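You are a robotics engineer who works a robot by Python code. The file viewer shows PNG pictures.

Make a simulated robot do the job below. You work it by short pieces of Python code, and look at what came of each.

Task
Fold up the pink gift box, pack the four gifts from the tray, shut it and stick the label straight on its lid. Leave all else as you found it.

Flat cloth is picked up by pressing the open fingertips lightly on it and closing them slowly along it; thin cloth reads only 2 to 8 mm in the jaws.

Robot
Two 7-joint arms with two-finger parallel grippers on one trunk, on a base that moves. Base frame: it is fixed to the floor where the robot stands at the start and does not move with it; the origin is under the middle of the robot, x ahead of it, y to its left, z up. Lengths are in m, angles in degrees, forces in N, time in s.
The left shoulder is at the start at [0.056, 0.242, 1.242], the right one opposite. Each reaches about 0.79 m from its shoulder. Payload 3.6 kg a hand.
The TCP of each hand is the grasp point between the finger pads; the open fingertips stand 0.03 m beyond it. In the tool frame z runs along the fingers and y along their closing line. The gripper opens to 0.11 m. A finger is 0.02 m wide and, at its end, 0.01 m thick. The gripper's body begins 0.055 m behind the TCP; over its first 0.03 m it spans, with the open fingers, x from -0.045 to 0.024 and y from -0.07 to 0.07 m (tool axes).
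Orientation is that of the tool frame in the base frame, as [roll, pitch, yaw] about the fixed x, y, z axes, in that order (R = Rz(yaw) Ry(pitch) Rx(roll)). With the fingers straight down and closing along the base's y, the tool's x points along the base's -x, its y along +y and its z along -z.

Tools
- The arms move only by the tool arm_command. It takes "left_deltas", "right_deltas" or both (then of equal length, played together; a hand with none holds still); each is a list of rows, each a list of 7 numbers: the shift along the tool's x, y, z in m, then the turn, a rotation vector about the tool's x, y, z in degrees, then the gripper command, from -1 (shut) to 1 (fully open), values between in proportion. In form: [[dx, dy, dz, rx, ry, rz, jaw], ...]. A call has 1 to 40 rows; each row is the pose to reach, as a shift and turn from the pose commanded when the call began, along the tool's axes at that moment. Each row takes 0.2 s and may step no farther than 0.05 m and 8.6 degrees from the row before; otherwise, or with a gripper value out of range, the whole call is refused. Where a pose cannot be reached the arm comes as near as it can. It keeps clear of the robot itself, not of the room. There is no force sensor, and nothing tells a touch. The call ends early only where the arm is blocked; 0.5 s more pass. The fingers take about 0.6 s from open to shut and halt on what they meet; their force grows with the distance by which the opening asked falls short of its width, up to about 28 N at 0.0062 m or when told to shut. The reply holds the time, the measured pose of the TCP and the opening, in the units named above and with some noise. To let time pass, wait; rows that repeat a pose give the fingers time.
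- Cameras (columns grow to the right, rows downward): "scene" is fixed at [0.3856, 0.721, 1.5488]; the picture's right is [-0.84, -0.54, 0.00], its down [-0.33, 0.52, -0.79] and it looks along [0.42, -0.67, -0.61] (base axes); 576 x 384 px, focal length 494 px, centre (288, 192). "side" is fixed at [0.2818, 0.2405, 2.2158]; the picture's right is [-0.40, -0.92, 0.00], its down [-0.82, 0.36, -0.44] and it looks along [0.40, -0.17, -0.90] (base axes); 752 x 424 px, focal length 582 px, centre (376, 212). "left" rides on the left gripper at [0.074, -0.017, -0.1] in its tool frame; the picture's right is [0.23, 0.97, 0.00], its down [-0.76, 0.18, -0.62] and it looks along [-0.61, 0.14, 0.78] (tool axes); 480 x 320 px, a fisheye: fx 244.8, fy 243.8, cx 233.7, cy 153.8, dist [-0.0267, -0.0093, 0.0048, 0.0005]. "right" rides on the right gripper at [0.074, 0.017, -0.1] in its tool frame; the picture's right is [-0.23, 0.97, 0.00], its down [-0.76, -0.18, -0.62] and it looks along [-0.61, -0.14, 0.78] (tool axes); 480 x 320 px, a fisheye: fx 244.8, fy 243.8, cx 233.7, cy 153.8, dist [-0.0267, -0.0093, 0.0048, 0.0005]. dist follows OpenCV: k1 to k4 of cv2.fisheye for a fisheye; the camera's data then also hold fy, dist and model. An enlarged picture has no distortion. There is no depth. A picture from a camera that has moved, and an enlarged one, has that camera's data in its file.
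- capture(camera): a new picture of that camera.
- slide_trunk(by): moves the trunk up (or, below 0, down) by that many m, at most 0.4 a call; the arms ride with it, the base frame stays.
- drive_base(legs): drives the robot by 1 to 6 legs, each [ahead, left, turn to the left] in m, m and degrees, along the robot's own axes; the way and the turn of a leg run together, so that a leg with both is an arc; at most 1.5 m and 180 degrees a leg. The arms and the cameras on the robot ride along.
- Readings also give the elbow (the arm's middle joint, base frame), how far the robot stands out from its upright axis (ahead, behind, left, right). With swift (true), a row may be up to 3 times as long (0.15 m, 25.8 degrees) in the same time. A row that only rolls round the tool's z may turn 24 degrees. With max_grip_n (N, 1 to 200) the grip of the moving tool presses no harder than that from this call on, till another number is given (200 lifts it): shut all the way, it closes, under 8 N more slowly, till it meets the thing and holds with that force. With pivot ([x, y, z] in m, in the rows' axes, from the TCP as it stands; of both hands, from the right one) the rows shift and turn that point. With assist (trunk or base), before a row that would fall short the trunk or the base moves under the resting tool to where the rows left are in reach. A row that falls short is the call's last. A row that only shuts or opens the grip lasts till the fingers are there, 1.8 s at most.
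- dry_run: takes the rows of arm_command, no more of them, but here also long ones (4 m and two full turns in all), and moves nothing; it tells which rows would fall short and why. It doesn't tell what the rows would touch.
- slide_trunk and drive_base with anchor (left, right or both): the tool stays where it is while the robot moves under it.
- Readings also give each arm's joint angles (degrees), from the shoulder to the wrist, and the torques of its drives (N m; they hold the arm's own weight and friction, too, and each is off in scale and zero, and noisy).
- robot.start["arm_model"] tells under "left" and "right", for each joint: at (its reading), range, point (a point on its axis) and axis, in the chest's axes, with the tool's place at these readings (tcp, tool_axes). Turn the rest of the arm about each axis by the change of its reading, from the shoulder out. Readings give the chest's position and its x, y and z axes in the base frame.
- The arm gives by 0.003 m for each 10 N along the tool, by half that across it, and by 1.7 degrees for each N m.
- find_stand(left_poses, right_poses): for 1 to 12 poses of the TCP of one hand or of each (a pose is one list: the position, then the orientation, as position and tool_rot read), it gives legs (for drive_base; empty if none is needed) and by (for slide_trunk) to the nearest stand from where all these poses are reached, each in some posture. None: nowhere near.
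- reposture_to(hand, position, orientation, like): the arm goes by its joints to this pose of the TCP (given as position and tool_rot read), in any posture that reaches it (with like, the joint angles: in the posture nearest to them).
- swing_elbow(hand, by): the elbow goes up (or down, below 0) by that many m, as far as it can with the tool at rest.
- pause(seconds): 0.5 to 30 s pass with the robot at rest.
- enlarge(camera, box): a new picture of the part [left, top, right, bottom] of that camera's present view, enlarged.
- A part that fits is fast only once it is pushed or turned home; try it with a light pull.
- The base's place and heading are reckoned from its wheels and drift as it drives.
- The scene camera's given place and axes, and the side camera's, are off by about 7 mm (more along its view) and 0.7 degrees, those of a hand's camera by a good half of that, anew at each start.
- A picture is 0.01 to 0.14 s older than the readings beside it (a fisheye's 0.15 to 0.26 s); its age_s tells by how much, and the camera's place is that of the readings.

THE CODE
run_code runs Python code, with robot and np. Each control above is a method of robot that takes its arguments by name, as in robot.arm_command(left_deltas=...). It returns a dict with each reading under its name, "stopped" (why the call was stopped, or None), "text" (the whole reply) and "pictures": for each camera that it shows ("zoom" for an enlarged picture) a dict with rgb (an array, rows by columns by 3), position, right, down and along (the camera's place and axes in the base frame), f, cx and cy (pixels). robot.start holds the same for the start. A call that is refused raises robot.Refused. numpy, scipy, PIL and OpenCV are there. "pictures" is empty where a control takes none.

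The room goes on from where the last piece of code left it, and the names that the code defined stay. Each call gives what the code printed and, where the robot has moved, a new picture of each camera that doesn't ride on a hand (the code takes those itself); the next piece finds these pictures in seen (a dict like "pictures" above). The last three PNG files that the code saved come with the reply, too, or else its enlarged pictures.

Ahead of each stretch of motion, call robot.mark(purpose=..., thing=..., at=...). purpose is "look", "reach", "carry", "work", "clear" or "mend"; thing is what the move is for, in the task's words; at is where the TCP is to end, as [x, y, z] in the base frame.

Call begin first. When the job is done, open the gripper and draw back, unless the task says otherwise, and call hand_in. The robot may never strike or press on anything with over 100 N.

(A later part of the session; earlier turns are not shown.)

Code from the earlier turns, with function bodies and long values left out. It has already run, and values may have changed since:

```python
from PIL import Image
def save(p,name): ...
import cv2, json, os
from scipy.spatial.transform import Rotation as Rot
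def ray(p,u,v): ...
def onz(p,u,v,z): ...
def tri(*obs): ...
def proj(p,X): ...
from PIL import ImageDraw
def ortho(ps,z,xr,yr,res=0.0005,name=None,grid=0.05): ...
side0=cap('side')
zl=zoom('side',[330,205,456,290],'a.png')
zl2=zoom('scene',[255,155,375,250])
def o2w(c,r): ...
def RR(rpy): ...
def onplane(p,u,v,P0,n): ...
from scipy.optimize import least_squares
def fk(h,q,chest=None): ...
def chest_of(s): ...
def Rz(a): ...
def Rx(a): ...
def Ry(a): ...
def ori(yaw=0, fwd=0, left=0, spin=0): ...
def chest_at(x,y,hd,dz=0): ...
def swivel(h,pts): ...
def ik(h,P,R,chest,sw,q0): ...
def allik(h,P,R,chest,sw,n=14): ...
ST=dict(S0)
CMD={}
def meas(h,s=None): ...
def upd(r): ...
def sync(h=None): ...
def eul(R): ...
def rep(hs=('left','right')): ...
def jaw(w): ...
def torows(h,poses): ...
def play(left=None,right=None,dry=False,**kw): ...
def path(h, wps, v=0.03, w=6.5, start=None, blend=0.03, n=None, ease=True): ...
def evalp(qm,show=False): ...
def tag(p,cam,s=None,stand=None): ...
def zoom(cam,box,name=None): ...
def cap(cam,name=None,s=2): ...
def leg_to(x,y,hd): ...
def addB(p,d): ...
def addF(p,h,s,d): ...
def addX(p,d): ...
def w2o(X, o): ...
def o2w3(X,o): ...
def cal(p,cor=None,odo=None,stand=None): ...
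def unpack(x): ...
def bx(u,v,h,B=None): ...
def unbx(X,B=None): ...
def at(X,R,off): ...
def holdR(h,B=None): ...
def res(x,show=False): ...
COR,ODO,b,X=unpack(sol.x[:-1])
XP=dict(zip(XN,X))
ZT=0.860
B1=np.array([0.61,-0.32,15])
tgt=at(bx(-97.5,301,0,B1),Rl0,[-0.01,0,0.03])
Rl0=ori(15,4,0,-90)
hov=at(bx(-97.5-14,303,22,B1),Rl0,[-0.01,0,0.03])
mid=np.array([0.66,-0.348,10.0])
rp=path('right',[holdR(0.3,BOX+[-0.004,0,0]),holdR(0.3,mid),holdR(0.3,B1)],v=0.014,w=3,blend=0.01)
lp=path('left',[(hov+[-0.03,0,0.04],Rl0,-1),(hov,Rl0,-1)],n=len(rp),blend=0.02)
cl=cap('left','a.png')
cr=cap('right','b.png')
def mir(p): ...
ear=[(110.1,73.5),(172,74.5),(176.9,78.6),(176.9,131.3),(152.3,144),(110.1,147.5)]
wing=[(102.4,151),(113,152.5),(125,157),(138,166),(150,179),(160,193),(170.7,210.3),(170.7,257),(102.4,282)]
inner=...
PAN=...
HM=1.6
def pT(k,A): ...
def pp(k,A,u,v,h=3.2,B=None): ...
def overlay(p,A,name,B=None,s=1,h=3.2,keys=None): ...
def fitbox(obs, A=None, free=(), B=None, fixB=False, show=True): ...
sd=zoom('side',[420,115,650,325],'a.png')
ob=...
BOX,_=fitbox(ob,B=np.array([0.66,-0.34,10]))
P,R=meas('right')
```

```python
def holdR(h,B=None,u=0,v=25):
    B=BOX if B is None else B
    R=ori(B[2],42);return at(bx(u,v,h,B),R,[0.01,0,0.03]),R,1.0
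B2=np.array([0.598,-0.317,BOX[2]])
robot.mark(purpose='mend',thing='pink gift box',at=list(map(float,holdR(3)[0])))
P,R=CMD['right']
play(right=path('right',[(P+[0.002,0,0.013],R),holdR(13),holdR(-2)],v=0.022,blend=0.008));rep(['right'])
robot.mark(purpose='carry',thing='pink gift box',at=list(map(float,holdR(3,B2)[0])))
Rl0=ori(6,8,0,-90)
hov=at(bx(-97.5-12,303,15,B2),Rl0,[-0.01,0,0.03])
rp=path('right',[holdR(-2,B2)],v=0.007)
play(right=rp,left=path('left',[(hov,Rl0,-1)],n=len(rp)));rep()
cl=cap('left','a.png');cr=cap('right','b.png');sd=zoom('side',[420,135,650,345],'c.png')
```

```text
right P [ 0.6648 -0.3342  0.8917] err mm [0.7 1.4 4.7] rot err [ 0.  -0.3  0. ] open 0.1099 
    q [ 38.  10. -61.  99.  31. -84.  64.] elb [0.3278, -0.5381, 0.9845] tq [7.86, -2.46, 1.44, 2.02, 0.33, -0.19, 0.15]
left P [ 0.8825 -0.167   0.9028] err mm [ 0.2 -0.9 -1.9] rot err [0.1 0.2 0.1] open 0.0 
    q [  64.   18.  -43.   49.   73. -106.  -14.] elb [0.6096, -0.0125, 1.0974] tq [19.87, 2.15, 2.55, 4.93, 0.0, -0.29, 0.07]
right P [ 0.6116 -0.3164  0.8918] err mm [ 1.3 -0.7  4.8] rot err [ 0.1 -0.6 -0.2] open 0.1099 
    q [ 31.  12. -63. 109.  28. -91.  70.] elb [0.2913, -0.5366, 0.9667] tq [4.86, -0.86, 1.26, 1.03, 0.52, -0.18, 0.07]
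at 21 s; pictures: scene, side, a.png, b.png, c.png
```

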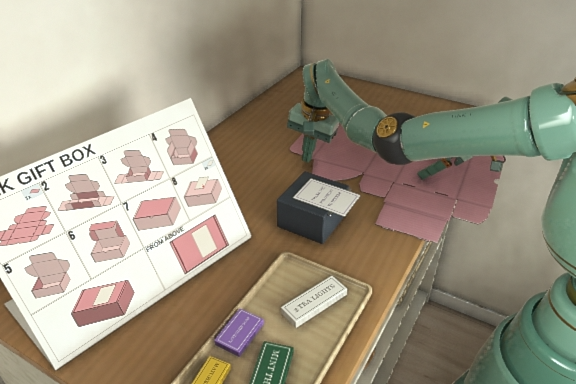

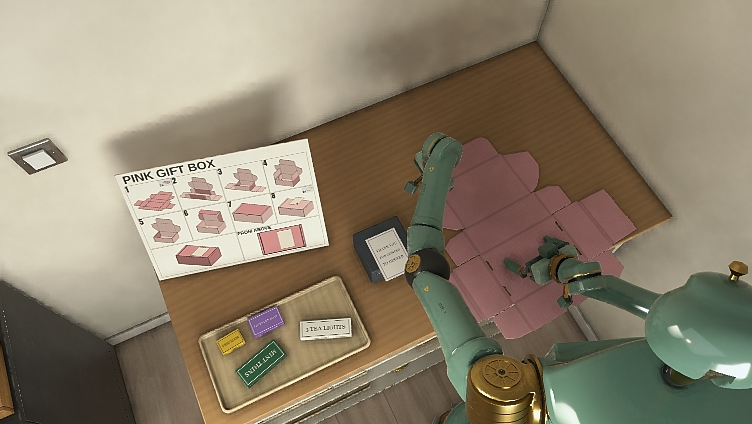

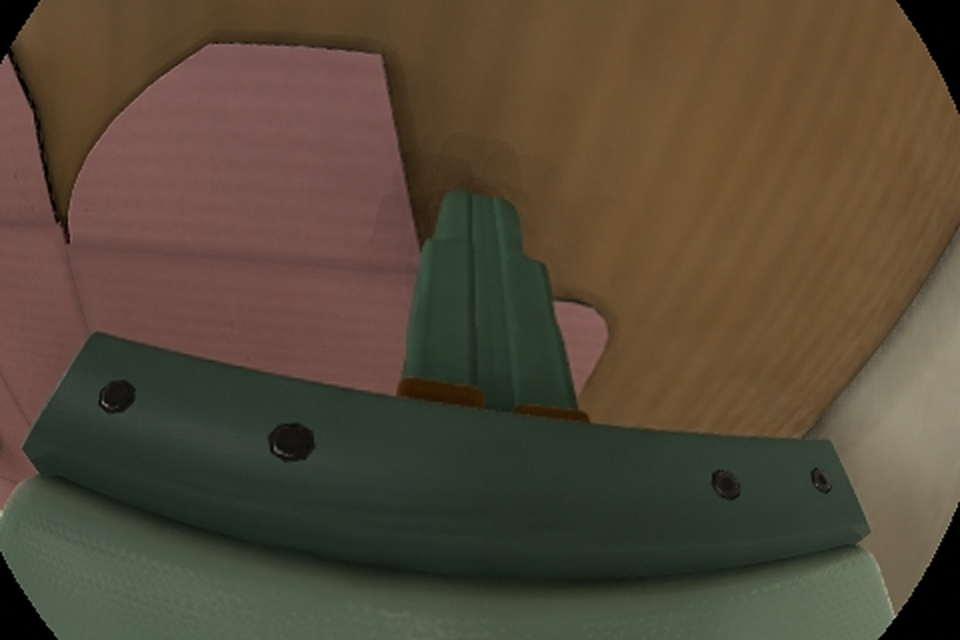

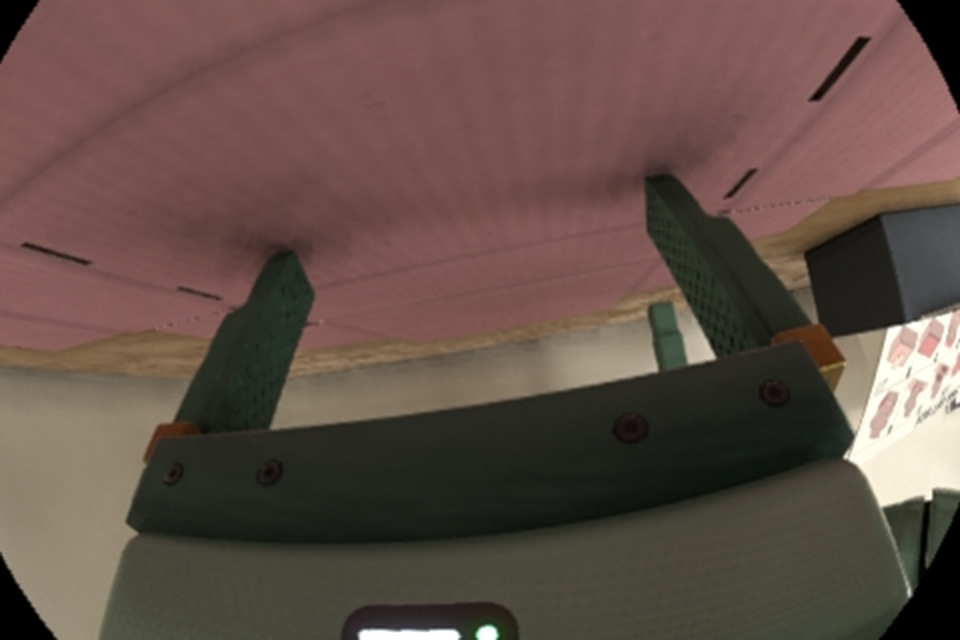

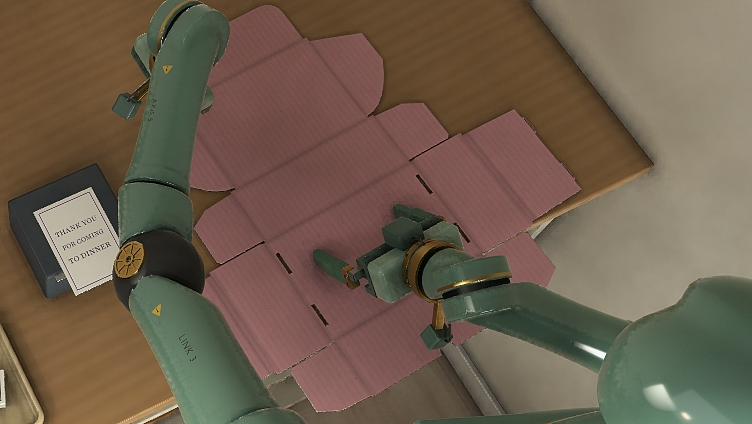

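```python
n1=zoom('left',[90,10,320,190],'a.png')
ob=[(cr,'base',(106.7,-37.6),(28,126.5)),(cr,'base',(106.7,37.6),(99.5,146.5)),(cr,'base',(-106.7,-37.6),(420,34.3)),(cr,'base',(-106.7,37.6),(370.3,91.5)),
(cl,'wL',(-170.7,210.3),(105.3,21.7)),(cl,'wL',(-170.7,257),(190.5,27)),(cl,'back',(-110.1,149),(30,111)),
(sd,'base',(-106.7,-37.6),(319.5,315)),(sd,'base',(-106.7,37.6),(284,263)),(sd,'base',(106.7,37.6),(424,184)),(sd,'inR',(274,65.5),(515,110)),(sd,'wR',(170.7,257),(361,33))]
BOX,_=fitbox(ob,B=B2)
for q in[(105.3,21.7),(190.5,27),(277,150),(290,151.5)]: print(unbx(onz(cal(cl),*q,0.8632)))
P,R=meas('left');print('left tip',unbx(P+R@[-0.01,0,0.03]))
overlay(n1,{},'a.png');overlay(sd,{},'c.png')
n2=zoom('right',[300,125,360,185],'b.png');print(proj(cal(n2),P+R@[-0.01,-0.01,0.0276]),proj(cal(n2),P+R@[0.01,-0.01,0.0276]),proj(cal(n2),bx(-97.5,300,3.2)))
```

```text
box [ 0.6094 -0.3232  5.7896] {} res [ 1.3  1.2  0.9  1.3 -0.3  1.9  0.   1.3 -1.8  0.6 -2.3  0.5 -0.1  1.1 -0.5  0.2 -0.8  0.9 -0.1  0.9 -1.  -0.8  1.3  0.6]
[-171.3198  212.101     3.2   ]
[-171.48    259.0864    3.2   ]
[-97.9106 331.5587   3.2   ]
[-97.8455 342.2261   3.2   ]
left tip [-117.9417  291.6134   13.0602]
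[173.077  225.3101] [259.2034 210.0572] [ 65.1617 208.7309]
at 21 s; pictures: a.png, c.png, b.png
```

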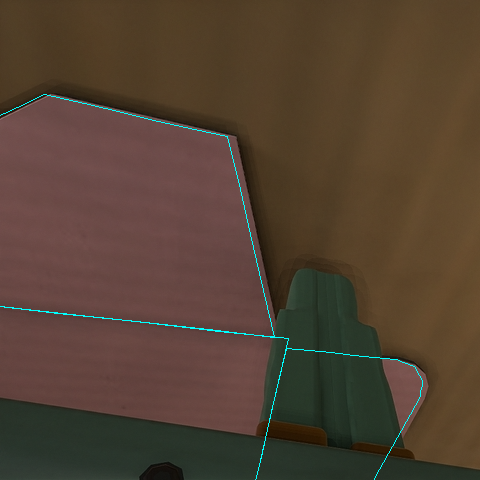

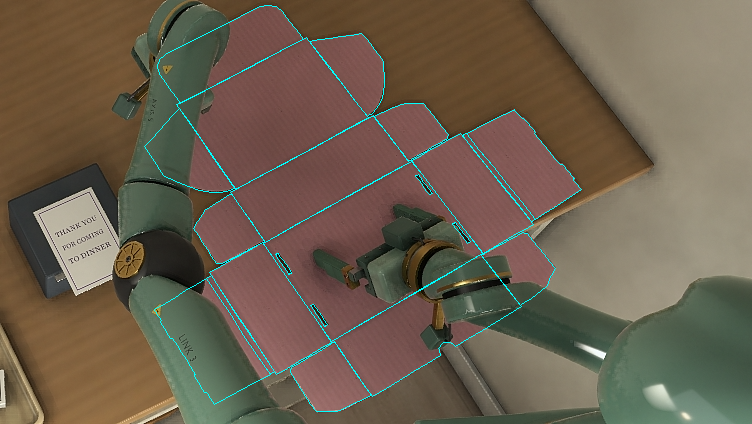

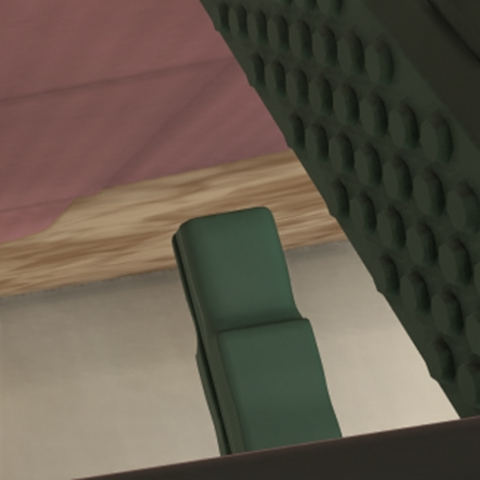

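```python
sync('left')
CP=np.array([-0.01,-0.005,0.03])   # point of the left fingers that meets the edge
Rt=ori(BOX[2],11,-1,-90);print(Rt[:,1],Rt[:,0])
CP=np.array([-0.01,-0.005*np.sign(Rt[0,1]),0.03])
def lidpose(psi,uf,pitch,r=228.5,h0=1.5):
    R=ori(BOX[2],pitch,-1,-90)
    return at(bx(uf,71.8+r*np.cos(np.radians(psi)),h0+r*np.sin(np.radians(psi))),R,CP),R,-1.0
p0=lidpose(0,-102.5,11,r=229.5,h0=1.9)
print([unbx(p0[0]+p0[1]@[x,y,0.03]).round(1) for x in(-.01,.01) for y in(-.01,.01)])
robot.mark(purpose='reach',thing='lid of the pink gift box',at=list(map(float,p0[0])))
pa=path('left',[(p0[0]+[0,0.003,0.008],p0[1]),p0],v=0.008,blend=0.004)
play(left=pa,dry=True)
play(left=pa);rep(['left'])
P,R=meas('left');print([unbx(P+R@[x,y,0.03]).round(1) for x in(-.01,.01) for y in(-.01,.01)])
n1=zoom('left',[170,70,310,190],'a.png');n2=zoom('right',[300,125,350,175],'b.png')
```

```text
[0.9763 0.1023 0.1908] [-0.1009  0.9947 -0.0175]
[array([-102.5,  296.4,    0.9]), array([-102.5,  316. ,    4.8]), array([-122.5,  296.4,    0.6]), array([-122.5,  316. ,    4.4])]
every row is in reach
left P [ 0.8974 -0.1806  0.8947] err mm [ 0.5 -0.1  2.6] rot err [ 0.  -0.4  0. ] open 0.0 
    q [ 65.  16. -45.  43.  67. -97. -18.] elb [0.6162, -0.0321, 1.102] tq [19.87, 1.67, 2.11, 4.87, -0.17, -0.19, 0.1]
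[array([-102.3,  297.1,    3.5]), array([-102.4,  316.7,    7.4]), array([-122.3,  297.1,    3.1]), array([-122.4,  316.7,    7.1])]
at 22 s; pictures: scene, side, a.png, b.png
```

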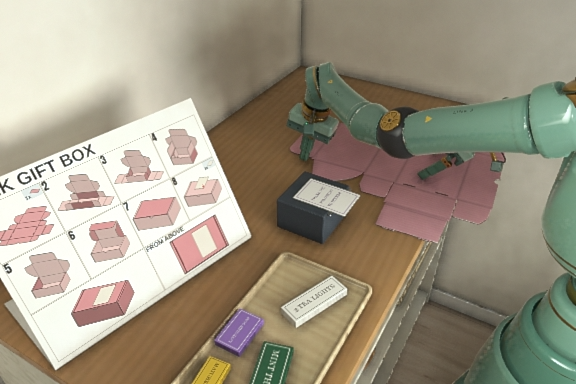

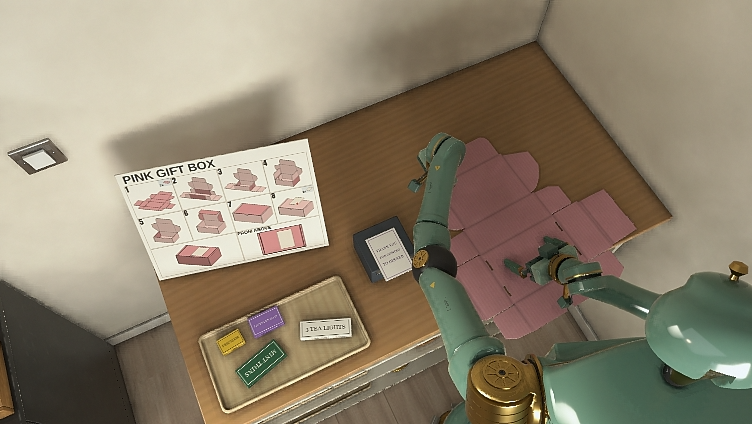

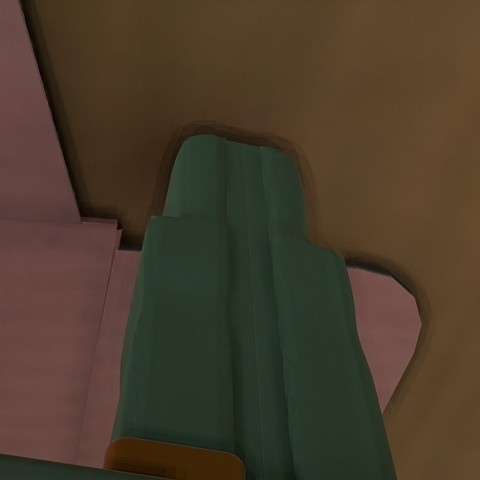

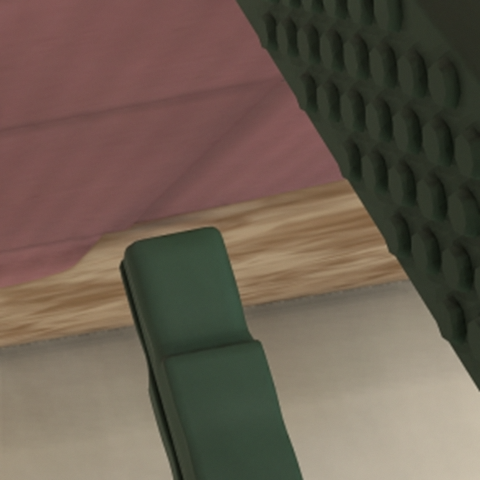

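```python
OFF=np.array([0,0,-0.0026])
def lidrow(psi,extra=0,dz=0):
    vc=71.8+229.5*np.cos(np.radians(psi))
    i=3+2.5*(vc-13)/290+extra
    P,R,j=lidpose(psi,-97.9+i,np.interp(psi,[0,2,22,200],[11,11,0,0]),r=229.5,h0=1.0+dz)
    return P+OFF,R,j
rows=[lidrow(0,-10),lidrow(0,-10),lidrow(0,-7),lidrow(0,-3.5),lidrow(0,0),lidrow(0,0)]
rows+=[lidrow(a) for a in(1,2.5,5,8,12,16,21,26,32,38,44,50,55,58,60)]
robot.mark(purpose='work',thing='back wall and lid of the pink gift box',at=list(map(float,rows[-1][0])))
play(left=rows);rep()
cl=cap('left','a.png');cr=cap('right','b.png')
```

```text
left P [ 0.7899 -0.1979  1.0863] err mm [ 0.4  2.6 -0.7] rot err [ 0.  -0.3  0. ] open 0.0 
    q [  82.   30.  -60.   80.  127. -140.   33.] elb [0.6401, 0.0376, 1.1865] tq [19.58, 0.98, 5.25, 1.9, 0.1, -0.29, 0.02]
right P [ 0.6104 -0.3153  0.8916] err mm [0.1 0.4 4.6] rot err [ 0.  -0.3 -0.3] open 0.1099 
    q [ 31.  12. -63. 109.  28. -91.  70.] elb [0.2913, -0.5366, 0.9667] tq [6.93, -2.23, 1.56, 1.73, 0.37, -0.09, -0.02]
at 27 s; pictures: scene, side, a.png, b.png
```

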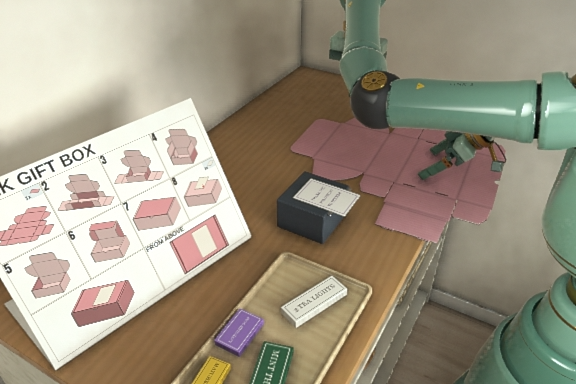

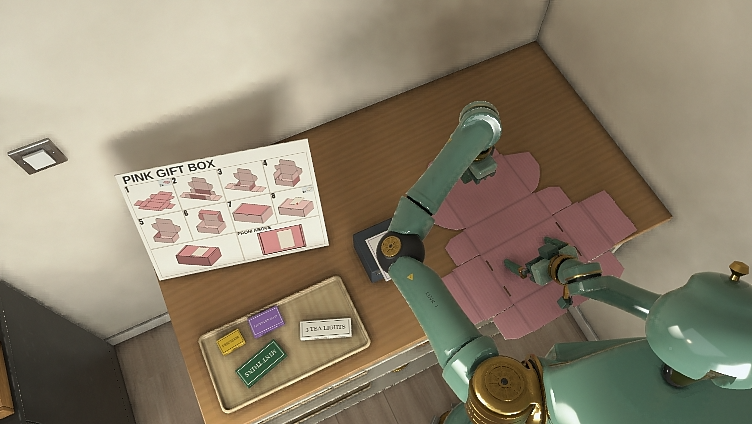

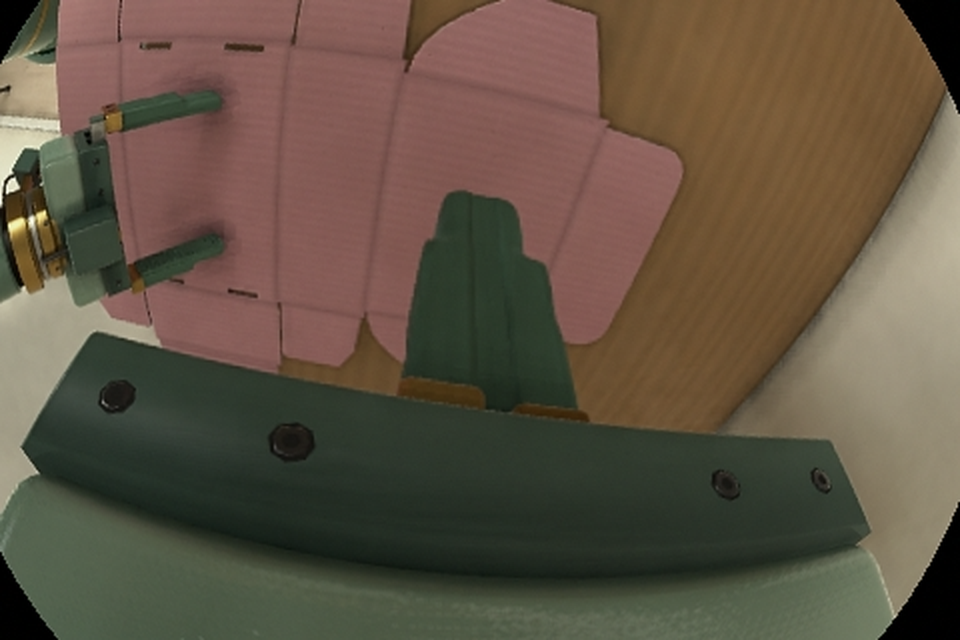

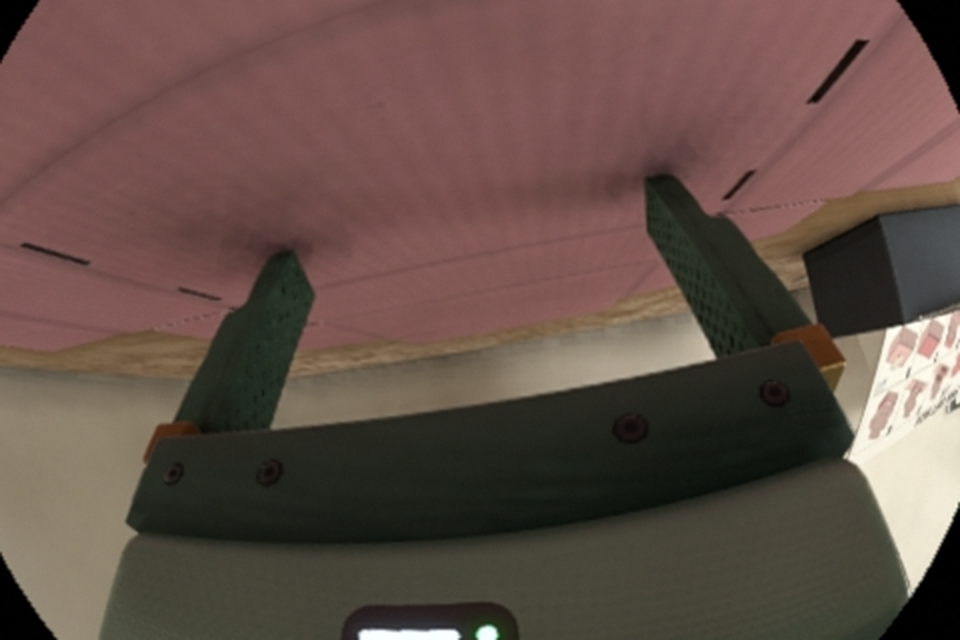

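```python
sd2=zoom('side',[420,135,650,345],'c.png')
overlay(sd2,{},'c.png');overlay(cl,{},'a.png',s=2)
d=np.abs(sd2['rgb'].astype(int)-sd['rgb'].astype(int)).sum(2)
def shift(a,b,c,r=14):
    A=cv2.cvtColor(a['rgb'],cv2.COLOR_RGB2LAB)[...,1].astype(np.float32);Bm=cv2.cvtColor(b['rgb'],cv2.COLOR_RGB2LAB)[...,1].astype(np.float32)
    x,y=c;t=A[y-r:y+r,x-r:x+r];s=Bm[y-r-8:y+r+8,x-r-8:x+r+8]
    t=cv2.resize(t,None,fx=4,fy=4,interpolation=cv2.INTER_CUBIC);s=cv2.resize(s,None,fx=4,fy=4,interpolation=cv2.INTER_CUBIC)
    m=cv2.matchTemplate(s,t,cv2.TM_CCOEFF_NORMED);_,v,_,l=cv2.minMaxLoc(m);return np.array(l)/4-8,round(v,2)
for c in[(361,33),(515,110),(580,190),(423,104),(555,265)]: print(c,shift(sd,sd2,c))
print('mm per px',1.55/sd['f']*1000)
z=zoom('scene',[280,110,376,174],'b.png')
```

```text
(361, 33) (array([2., 1.]), 0.99)
(515, 110) (array([1.75, 2.  ]), 0.99)
(580, 190) (array([1.  , 1.75]), 0.96)
(423, 104) (array([1.5 , 1.25]), 0.99)
(555, 265) (array([0.75, 2.25]), 1.0)
mm per px 1.3180272108843538
at 27 s; pictures: c.png, a.png, b.png
```

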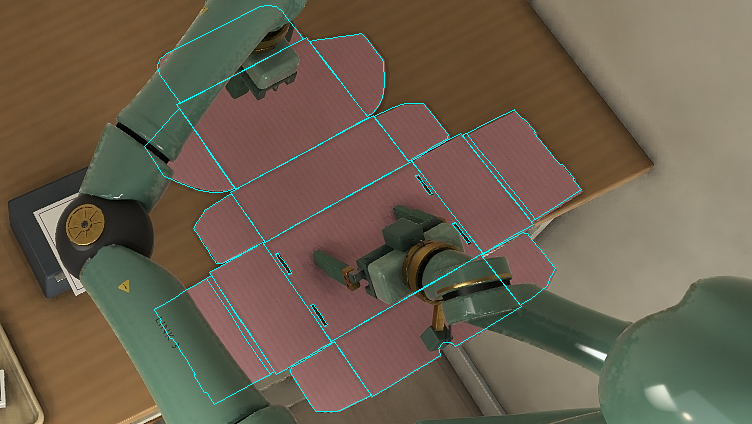

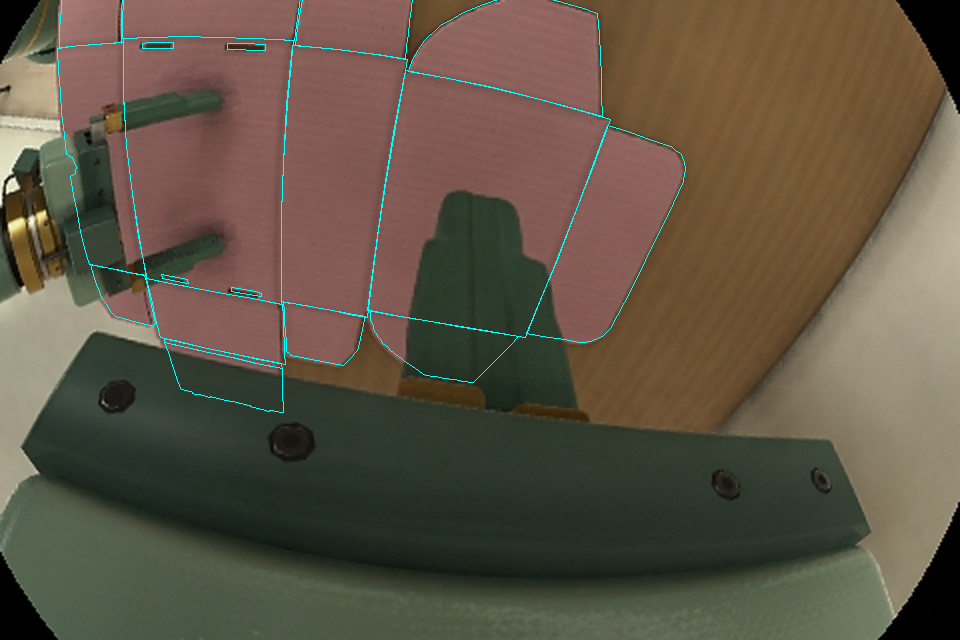

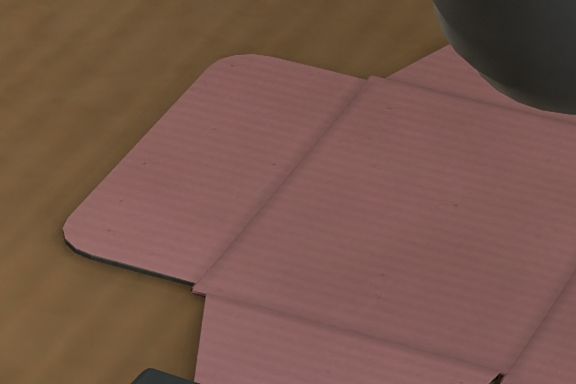

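```python
BOX=BOX+np.array([-0.0025,-0.0003,-0.35])
RH=ori(1.8,42)
def lever(h,x=0.5265): return at([x,-0.322,ZT+h/1000],RH,[0.01,0,0.03]),RH,1.0
P,R=CMD['right']
rp=path('right',[(P+[-0.002,0,0.012],R),lever(11),lever(3)],v=0.022,blend=0.008)
rp+=[lever(h) for h in(0.5,-2,-4,-5.5)]
def scoop(u,h,w,v=303,roll=58,yaw=12):
    R=ori(BOX[2]+yaw,0,-roll,0)
    s=-np.sign(R[2,1])      # which finger is the lower one
    return at(bx(u,v,h),R,[0,s*w/2,0.03]),R,jaw(w)
hv=scoop(-125,50,0.05)
lp=path('left',[(CMD['left'][0]+[0.03,0.06,-0.04],ori(BOX[2]+8,0,-25,-45)),hv],v=0.035,w=7.5)
print(len(lp),len(rp))
play(left=lp,right=rp,dry=True)
q=np.array(ST['left_joint angles'])
for P,R,j in lp[::3]+[lp[-1]]:
    q,e=ik('left',P,R,chest_of(ST),60,q);F=fk('left',q,chest_of(ST));print(q.round(),round(e,1),'wrist',F[2][5].round(3),'cam',(P+R@[0.08,-0.017,-0.11]).round(3))
```

```text
17 11
every row is in reach
[  79.   29.  -55.   79.  126. -142.   36.] 0.0 wrist [ 0.792 -0.187  1.274] cam [ 0.762 -0.115  1.191]
[  74.   36.  -52.   82.  119. -126.   41.] 0.0 wrist [ 0.803 -0.133  1.255] cam [ 0.749 -0.09   1.163]
[  68.   43.  -47.   86.  113. -111.   49.] 0.0 wrist [ 0.804 -0.082  1.23 ] cam [ 0.737 -0.075  1.138]
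[ 61.  45. -44.  82. 110. -93.  50.] 0.0 wrist [ 0.818 -0.044  1.185] cam [ 0.745 -0.077  1.103]
[ 56.  43. -42.  72. 112. -76.  47.] 0.0 wrist [ 0.836 -0.019  1.12 ] cam [ 0.768 -0.089  1.061]
[ 52.  40. -42.  62. 119. -61.  42.] 0.0 wrist [ 0.844 -0.006  1.056] cam [ 0.789 -0.101  1.024]
[ 52.  39. -42.  61. 120. -59.  41.] 0.0 wrist [ 0.845 -0.005  1.048] cam [ 0.791 -0.102  1.02 ]
at 27 s; pictures: scene, side
```

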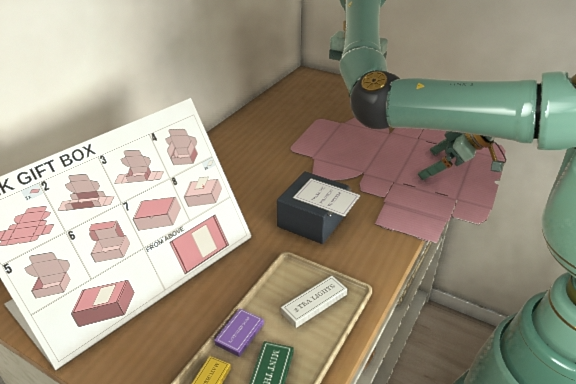

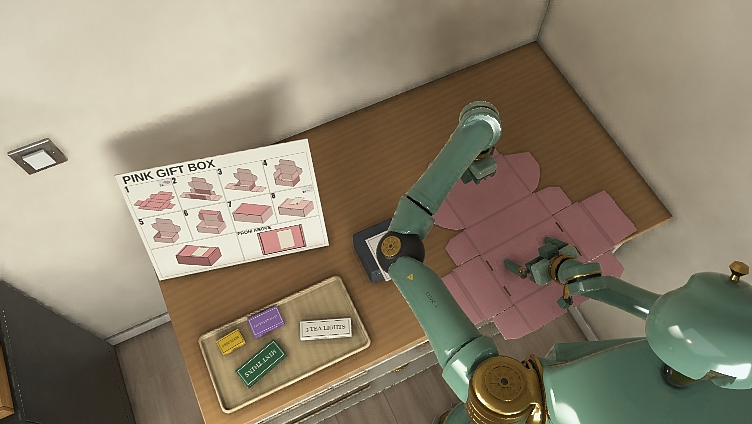

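```python
robot.mark(purpose='work',thing='pink gift box',at=list(map(float,rp[-1][0])))
play(left=lp,right=rp);rep()
cl=cap('left','a.png');cr=cap('right','b.png')
z=zoom('scene',[270,90,450,210],'c.png')
```

```text
left P [ 0.894  -0.1582  0.9477] err mm [1.  0.5 0.6] rot err [-0.1 -0.3 -0.1] open 0.0496 
    q [ 46.  34. -26.  62. 110. -68.  45.] elb [0.5688, 0.0911, 1.056] tq [17.5, 4.58, 3.57, 5.31, 0.58, 0.22, 0.1]
right P [ 0.5111 -0.3227  0.8854] err mm [-2.8 -0.3  1.9] rot err [ 0.2 -0.1  0.4] open 0.1099 
    q [  6.  13. -56. 125.  13. -96.  64.] elb [0.1714, -0.4999, 0.9341] tq [3.62, -2.31, 0.47, 3.36, -0.05, -0.24, 0.16]
at 31 s; pictures: scene, side, a.png, b.png, c.png
```

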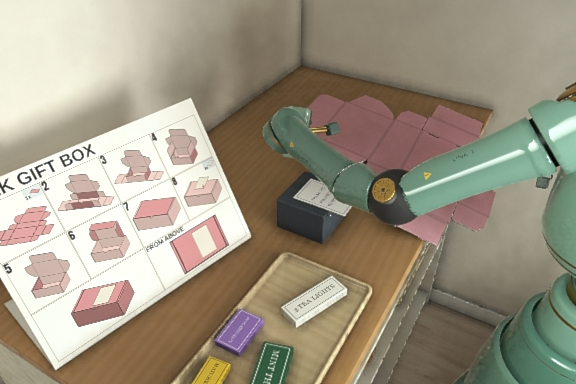

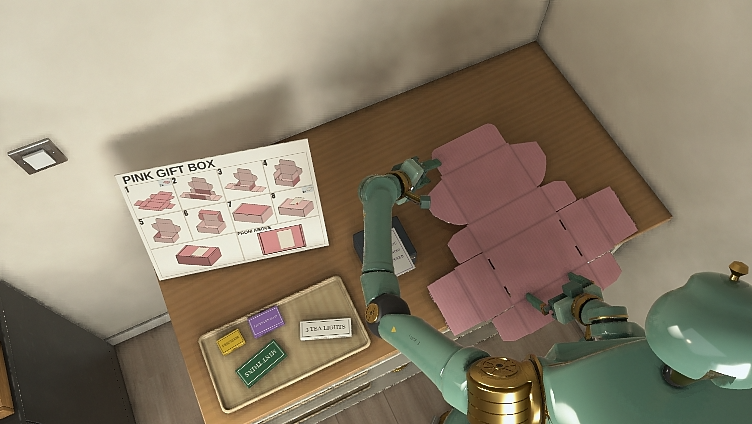

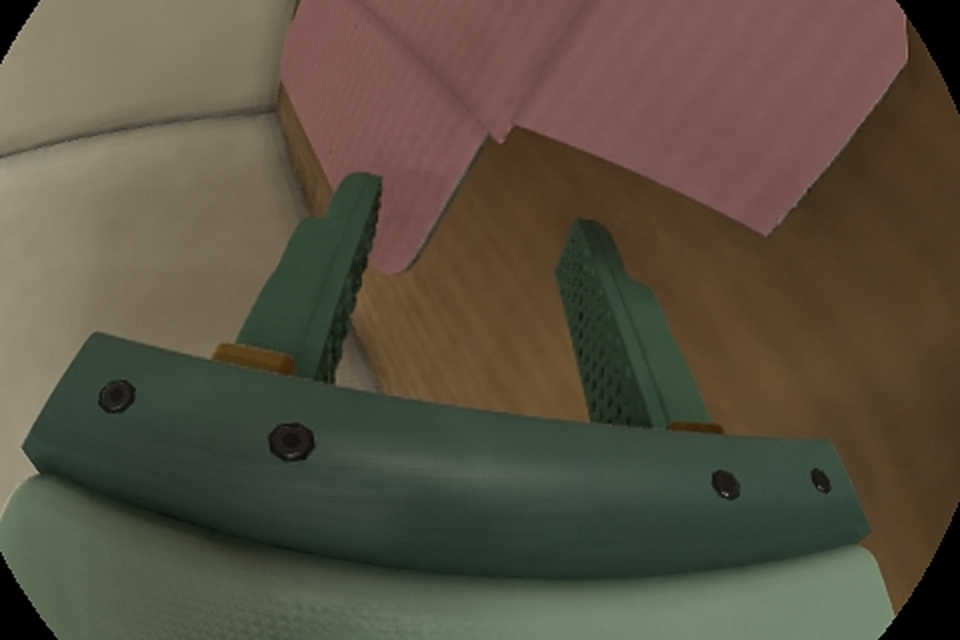

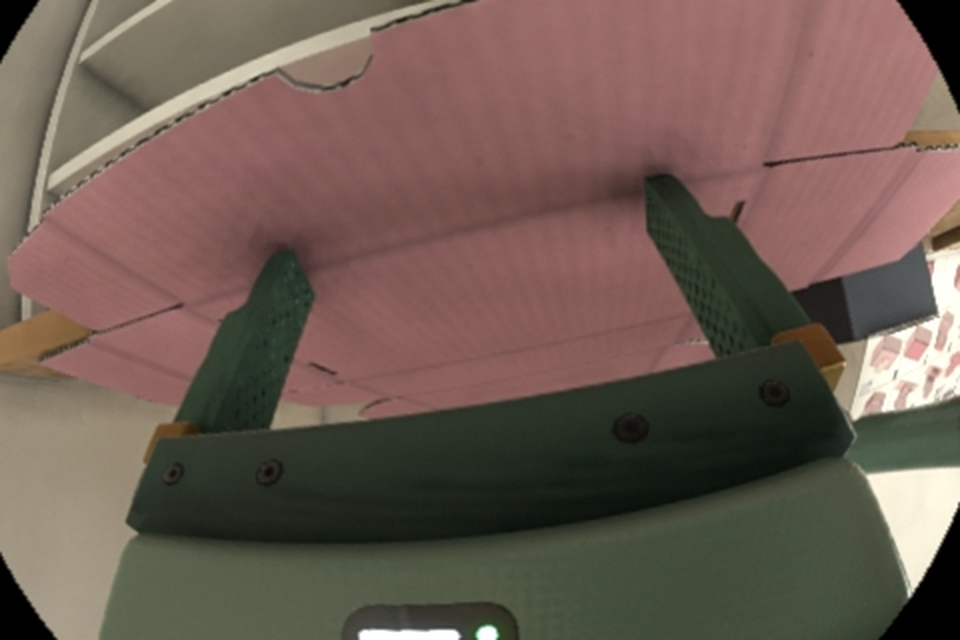

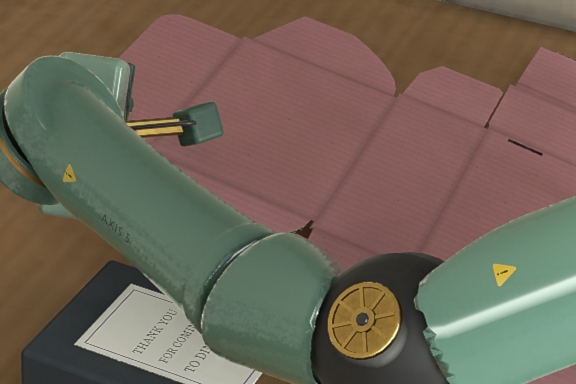

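```python
s3=zoom('side',[400,115,560,225],'a.png')
l3=zoom('left',[170,30,410,150],'b.png')
```

```text
at 31 s; pictures: a.png, b.png
```

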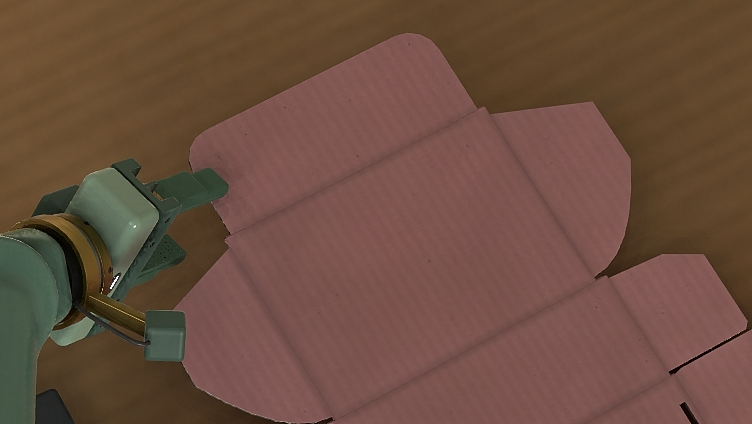

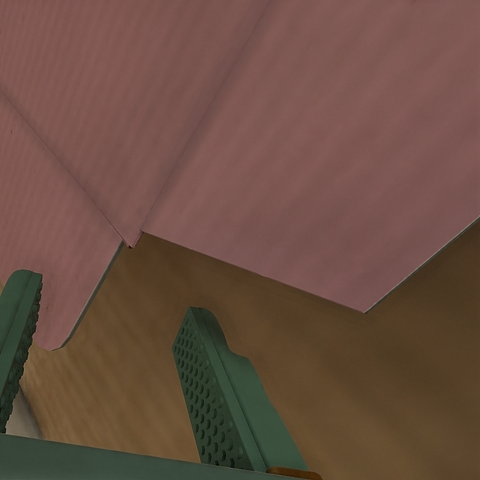

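```python
for a,b in[((224,238),(131,247)),((190,152),(62,347)),((231,235),(122,240))]:
    X,e=tri((cal(s3),*a),(cal(l3),*b));print(unbx(X),e)
X,e=tri((cal(s3),485,107),(cal(z),246,36));print(unbx(X),e)
X,e=tri((cal(s3),593,102),(cal(z),306,17));print(unbx(X),e)
X,e=tri((cal(s3),608,276),(cal(z),400,95));print(unbx(X),e)
P,R=meas('left');print([unbx(P+R@[0,y,0.03]).round(1) for y in(-.025,.025)])
```

```text
[-101.4087  284.6687   63.7698] [0.0001, 0.0001]
[-89.7151 348.9654  70.5028] [0.001, 0.001]
[-96.8935 284.2479  65.16  ] [0.0006, 0.0006]
[102.1008 280.5958  70.8822] [0.0003, 0.0003]
[171.1165 250.5481  64.9413] [0.0004, 0.0004]
[112.7321 144.7026  42.4146] [0.0001, 0.0001]
[array([-99.5, 309.4,  93.1]), array([-125.3,  304.2,   50.6])]
at 31 s; pictures: none, as the robot has not moved
```

```python
def Ru(a): return Rz(BOX[2])@Ry(-a)@Rz(-BOX[2])     # about the box's long axis, raising the far side
def cage(psi,rho,eta,w,r=232,depth=0.024,lift=0):
    R=Ru(psi)@ori(BOX[2]+eta,0,-(90-rho),0)
    c,s=np.cos(np.radians(psi)),np.sin(np.radians(psi))
    X=bx(-97.5,71.8+r*c+(1.6-lift)*s,1.6+r*s-(1.6-lift)*c)
    return at(X,R,[0,w/2,0.03-depth]),R,jaw(w)
R=CMD['left'][1];print('lower finger is +y:',R[2,1]<0)
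c0=cage(15.5,32,10,0.05,r=237,lift=-2)
print([unbx(c0[0]+c0[1]@[0,y,0.03]).round(1) for y in(-.025,.025)])
robot.mark(purpose='reach',thing='lid of the pink gift box',at=list(map(float,c0[0])))
play(left=path('left',[c0],v=0.015))
robot.mark(purpose='work',thing='pink gift box',at=list(map(float,holdR(3,u=-5,v=12)[0])))
rp=path('right',[lever(6),lever(22,0.54),holdR(32,u=-5,v=10),holdR(18,u=-5,v=12)],v=0.022,blend=0.008)
rp+=[holdR(h,u=-5,v=12) for h in(12,6,2,-1)]
play(right=rp);rep()
cl=cap('left','a.png');cr=cap('right','b.png')
```

```text
lower finger is +y: True
[array([-51.4, 301. ,  92.2]), array([-77.5, 307.9,  50.2])]
left P [ 0.8919 -0.2055  0.9458] err mm [-1.2  0.9  0.5] rot err [-0.  -0.4 -0.3] open 0.0503 
    q [ 44.  29. -26.  66.  99. -56.  33.] elb [0.563, 0.0709, 1.0369] tq [17.72, 4.11, 3.54, 6.58, 0.69, 0.48, 0.15]
right P [ 0.6045 -0.3189  0.8922] err mm [-1.3 -0.3  4.2] rot err [ 0.  -0.4 -0. ] open 0.1099 
    q [ 19.   5. -51. 110.  22. -91.  56.] elb [0.2523, -0.489, 0.9407] tq [4.68, -3.48, 0.03, 2.68, 0.3, -0.26, 0.1]
at 36 s; pictures: scene, side, a.png, b.png
```

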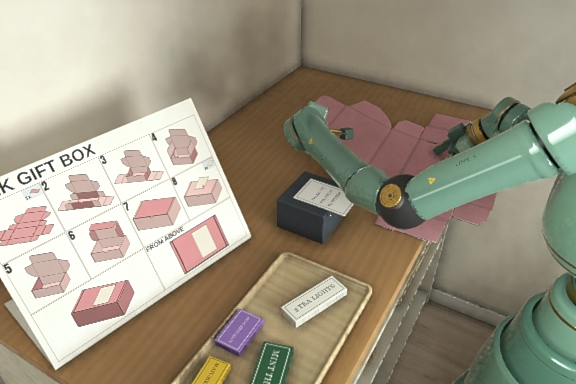

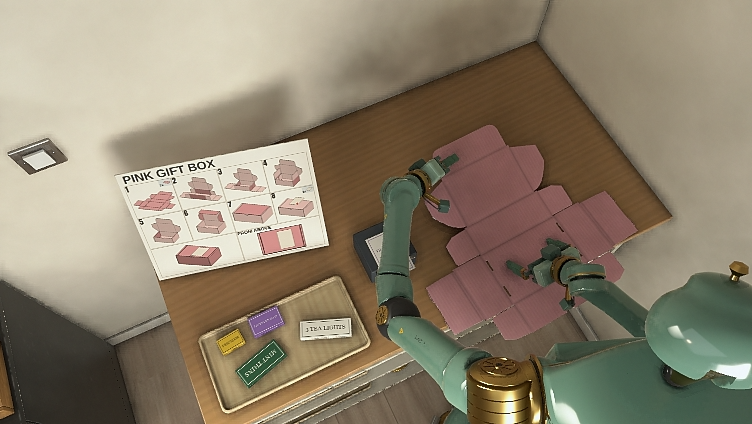

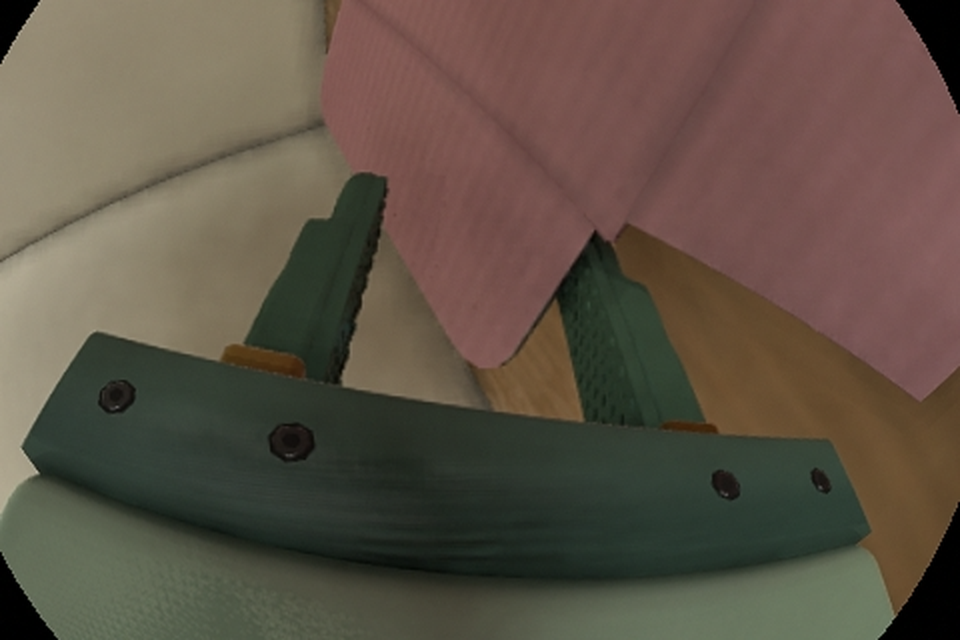

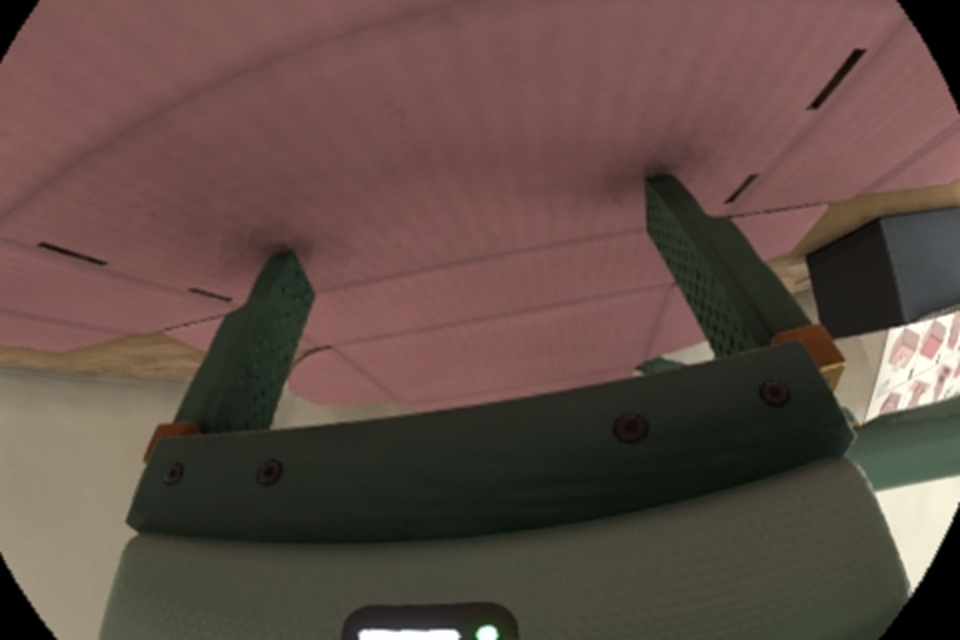

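```python
sd=zoom('side',[420,115,650,345]);
def slots(p,which=((1,1),(1,-1),(-1,1),(-1,-1)),rad=14):
    q=cal(p);g=p['rgb'].astype(float).mean(2);ob=[]
    for a,b in which:
        c=proj(q,bx(a*106.7,b*37.6,3.2));e=proj(q,bx(a*106.7,b*37.6+15,3.2));r=int(np.linalg.norm(e-c)+rad);x,y=int(c[0]),int(c[1])
        if x-r<0 or y-r<0 or x+r>=g.shape[1] or y+r>=g.shape[0]: continue
        w=g[y-r:y+r,x-r:x+r];m=(w<np.median(w)*0.55).astype(np.uint8);n,lab,st,ce=cv2.connectedComponentsWithStats(m)
        if n<2: continue
        i=1+np.argmin(np.linalg.norm(ce[1:]-[r,r],axis=1)+100*(st[1:,4]<6));ys,xs=np.nonzero(lab==i)
        X=np.array([onz(q,u+x-r,v+y-r,ZT+0.0032) for u,v in zip(xs,ys)]);U=np.array([unbx(k) for k in X]);mid=(U.max(0)+U.min(0))/2
        print('slot',a,b,mid.round(1),(U.max(0)-U.min(0)).round(1));ob.append((p,'base',(a*106.7,b*37.6),proj(q,bx(*mid))))
    return ob
ob=slots(sd,((1,1),(-1,1),(-1,-1)),6)+slots(cr,rad=5)
BOX,_=fitbox(ob)
def sweep(psi):
    return cage(psi,np.interp(psi,[16,55],[32,0]),np.interp(psi,[16,45],[10,0]),np.interp(psi,[16,35,60],[0.05,0.03,0.010]),r=np.interp(psi,[16,40],[237,233]),depth=np.interp(psi,[16,45],[0.024,0.028]))
rows=[sweep(a) for a in(18,22,27,32,37,42,47,52,58,64,70,76,82,88,94,100,105,110,114,117)]
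play(left=rows,dry=True)
q=np.array(ST['left_joint angles'])
for P,R,j in rows[::3]+[rows[-1]]:
    q,e=ik('left',P,R,chest_of(ST),45,q);F=fk('left',q,chest_of(ST));print(q.round(),round(e,1),'elbow',F[2][3].round(2),'wrist',F[2][5].round(3),'cam',(P+R@[0.08,-0.017,-0.11]).round(3))
```

```text
slot 1 1 [107.1  38.4   3.2] [ 4.  28.2  0. ]
slot -1 1 [-106.2   39.2    3.2] [ 4.  29.1  0. ]
slot -1 -1 [-106.4  -36.2    3.2] [ 4.  29.1  0. ]
slot 1 1 [107.6  38.2   3.2] [1.5 6.1 0. ]
slot 1 -1 [107.1 -39.    3.2] [ 3.5 27.5  0. ]
slot -1 1 [-104.3   37.4    3.2] [ 3.3 25.4  0. ]
slot -1 -1 [-104.3  -38.     3.2] [ 3.8 28.5  0. ]
box [ 0.6078 -0.3241  5.1659] {} res [ 0.7  0.1  0.5  0.   0.2 -0.1 -0.1 -0.   1.3  0.4  0.7  0.4  0.6  1. ]
every row is in reach
[ 44.  31. -29.  68. 102. -53.  30.] 0.0 elbow [0.56 0.08 1.04] wrist [ 0.82  -0.052  1.039] cam [ 0.774 -0.146  0.994]
[ 38.  34. -25.  76. 117. -51.   6.] 0.0 elbow [0.54 0.1  1.03] wrist [ 0.8   -0.031  1.043] cam [ 0.751 -0.123  0.996]
[ 36.  36. -22.  81. 133. -58. -16.] 0.0 elbow [0.54 0.12 1.03] wrist [ 0.79  -0.019  1.053] cam [ 0.737 -0.106  1.   ]
[ 29.  38. -18.  94. 135. -58. -29.] 0.0 elbow [0.51 0.14 1.02] wrist [ 0.752 -0.02   1.072] cam [ 0.709 -0.105  1.008]
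[ 19.  39. -13. 113. 123. -51. -37.] 0.0 elbow [0.48 0.16 1.01] wrist [ 0.682 -0.027  1.093] cam [ 0.662 -0.109  1.016]
[  7.  39. -12. 128. 111. -45. -49.] 0.0 elbow [0.43 0.17 1.  ] wrist [ 0.61  -0.033  1.09 ] cam [ 0.614 -0.113  1.009]
[ -2.  38. -13. 135. 103. -40. -64.] 0.0 elbow [0.39 0.19 0.99] wrist [ 0.556 -0.038  1.073] cam [ 0.58  -0.116  0.993]
[ -4.  38. -14. 136. 102. -38. -68.] 0.0 elbow [0.38 0.19 0.99] wrist [ 0.545 -0.039  1.068] cam [ 0.573 -0.117  0.989]
at 36 s; pictures: scene, side, 123_zoom.png
```

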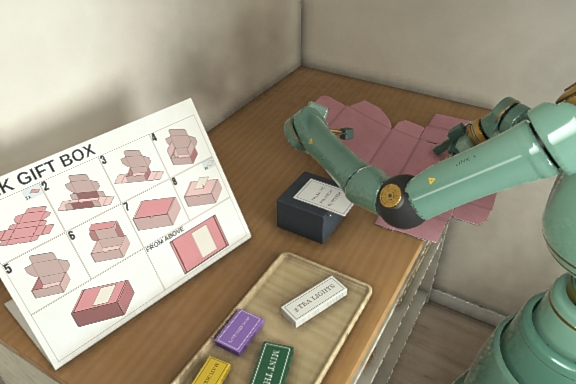

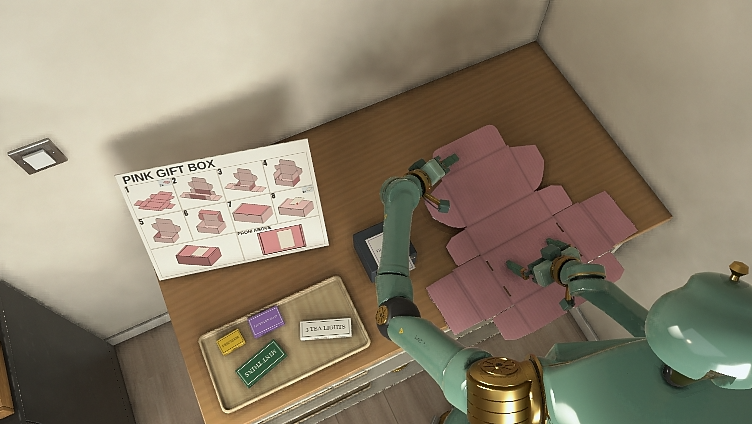

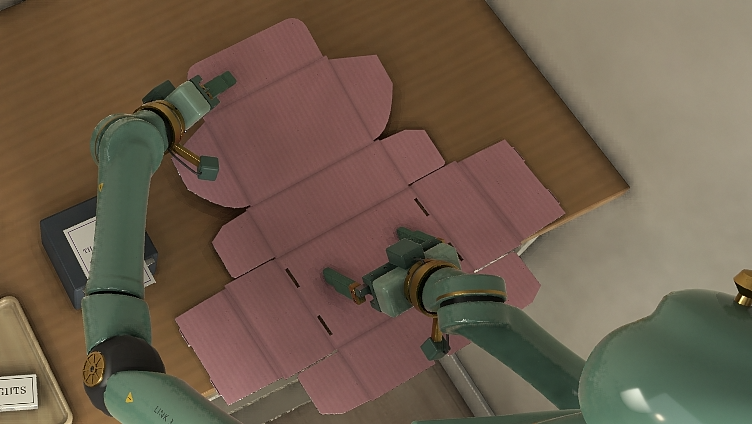

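```python
rows=[sweep(a) for a in(18,22,27,32,37,42,47,52,58,64,70,76,82,88,94,100,105,109,112)]
robot.mark(purpose='work',thing='back wall of the pink gift box',at=list(map(float,rows[-1][0])))
play(left=rows);rep()
cl=cap('left','a.png');cr=cap('right','b.png');z=zoom('scene',[340,10,550,240],'c.png')
```

```text
left P [ 0.5801 -0.2223  1.0786] err mm [-0.2  4.4  2.2] rot err [ 0.1 -0.1 -0. ] open 0.0092 
    q [ -4.  18.   1. 135. 106. -68. -53.] elb [0.3447, 0.1042, 0.9429] tq [4.85, 2.13, 0.43, 6.11, 0.43, 0.42, 0.06]
right P [ 0.6046 -0.3189  0.8922] err mm [-1.2 -0.3  4.2] rot err [ 0.  -0.4 -0.1] open 0.11 
    q [ 19.   5. -51. 110.  22. -92.  56.] elb [0.2493, -0.4849, 0.9405] tq [4.46, -2.96, 0.48, 1.92, 0.35, -0.4, 0.04]
at 40 s; pictures: scene, side, a.png, b.png, c.png
```

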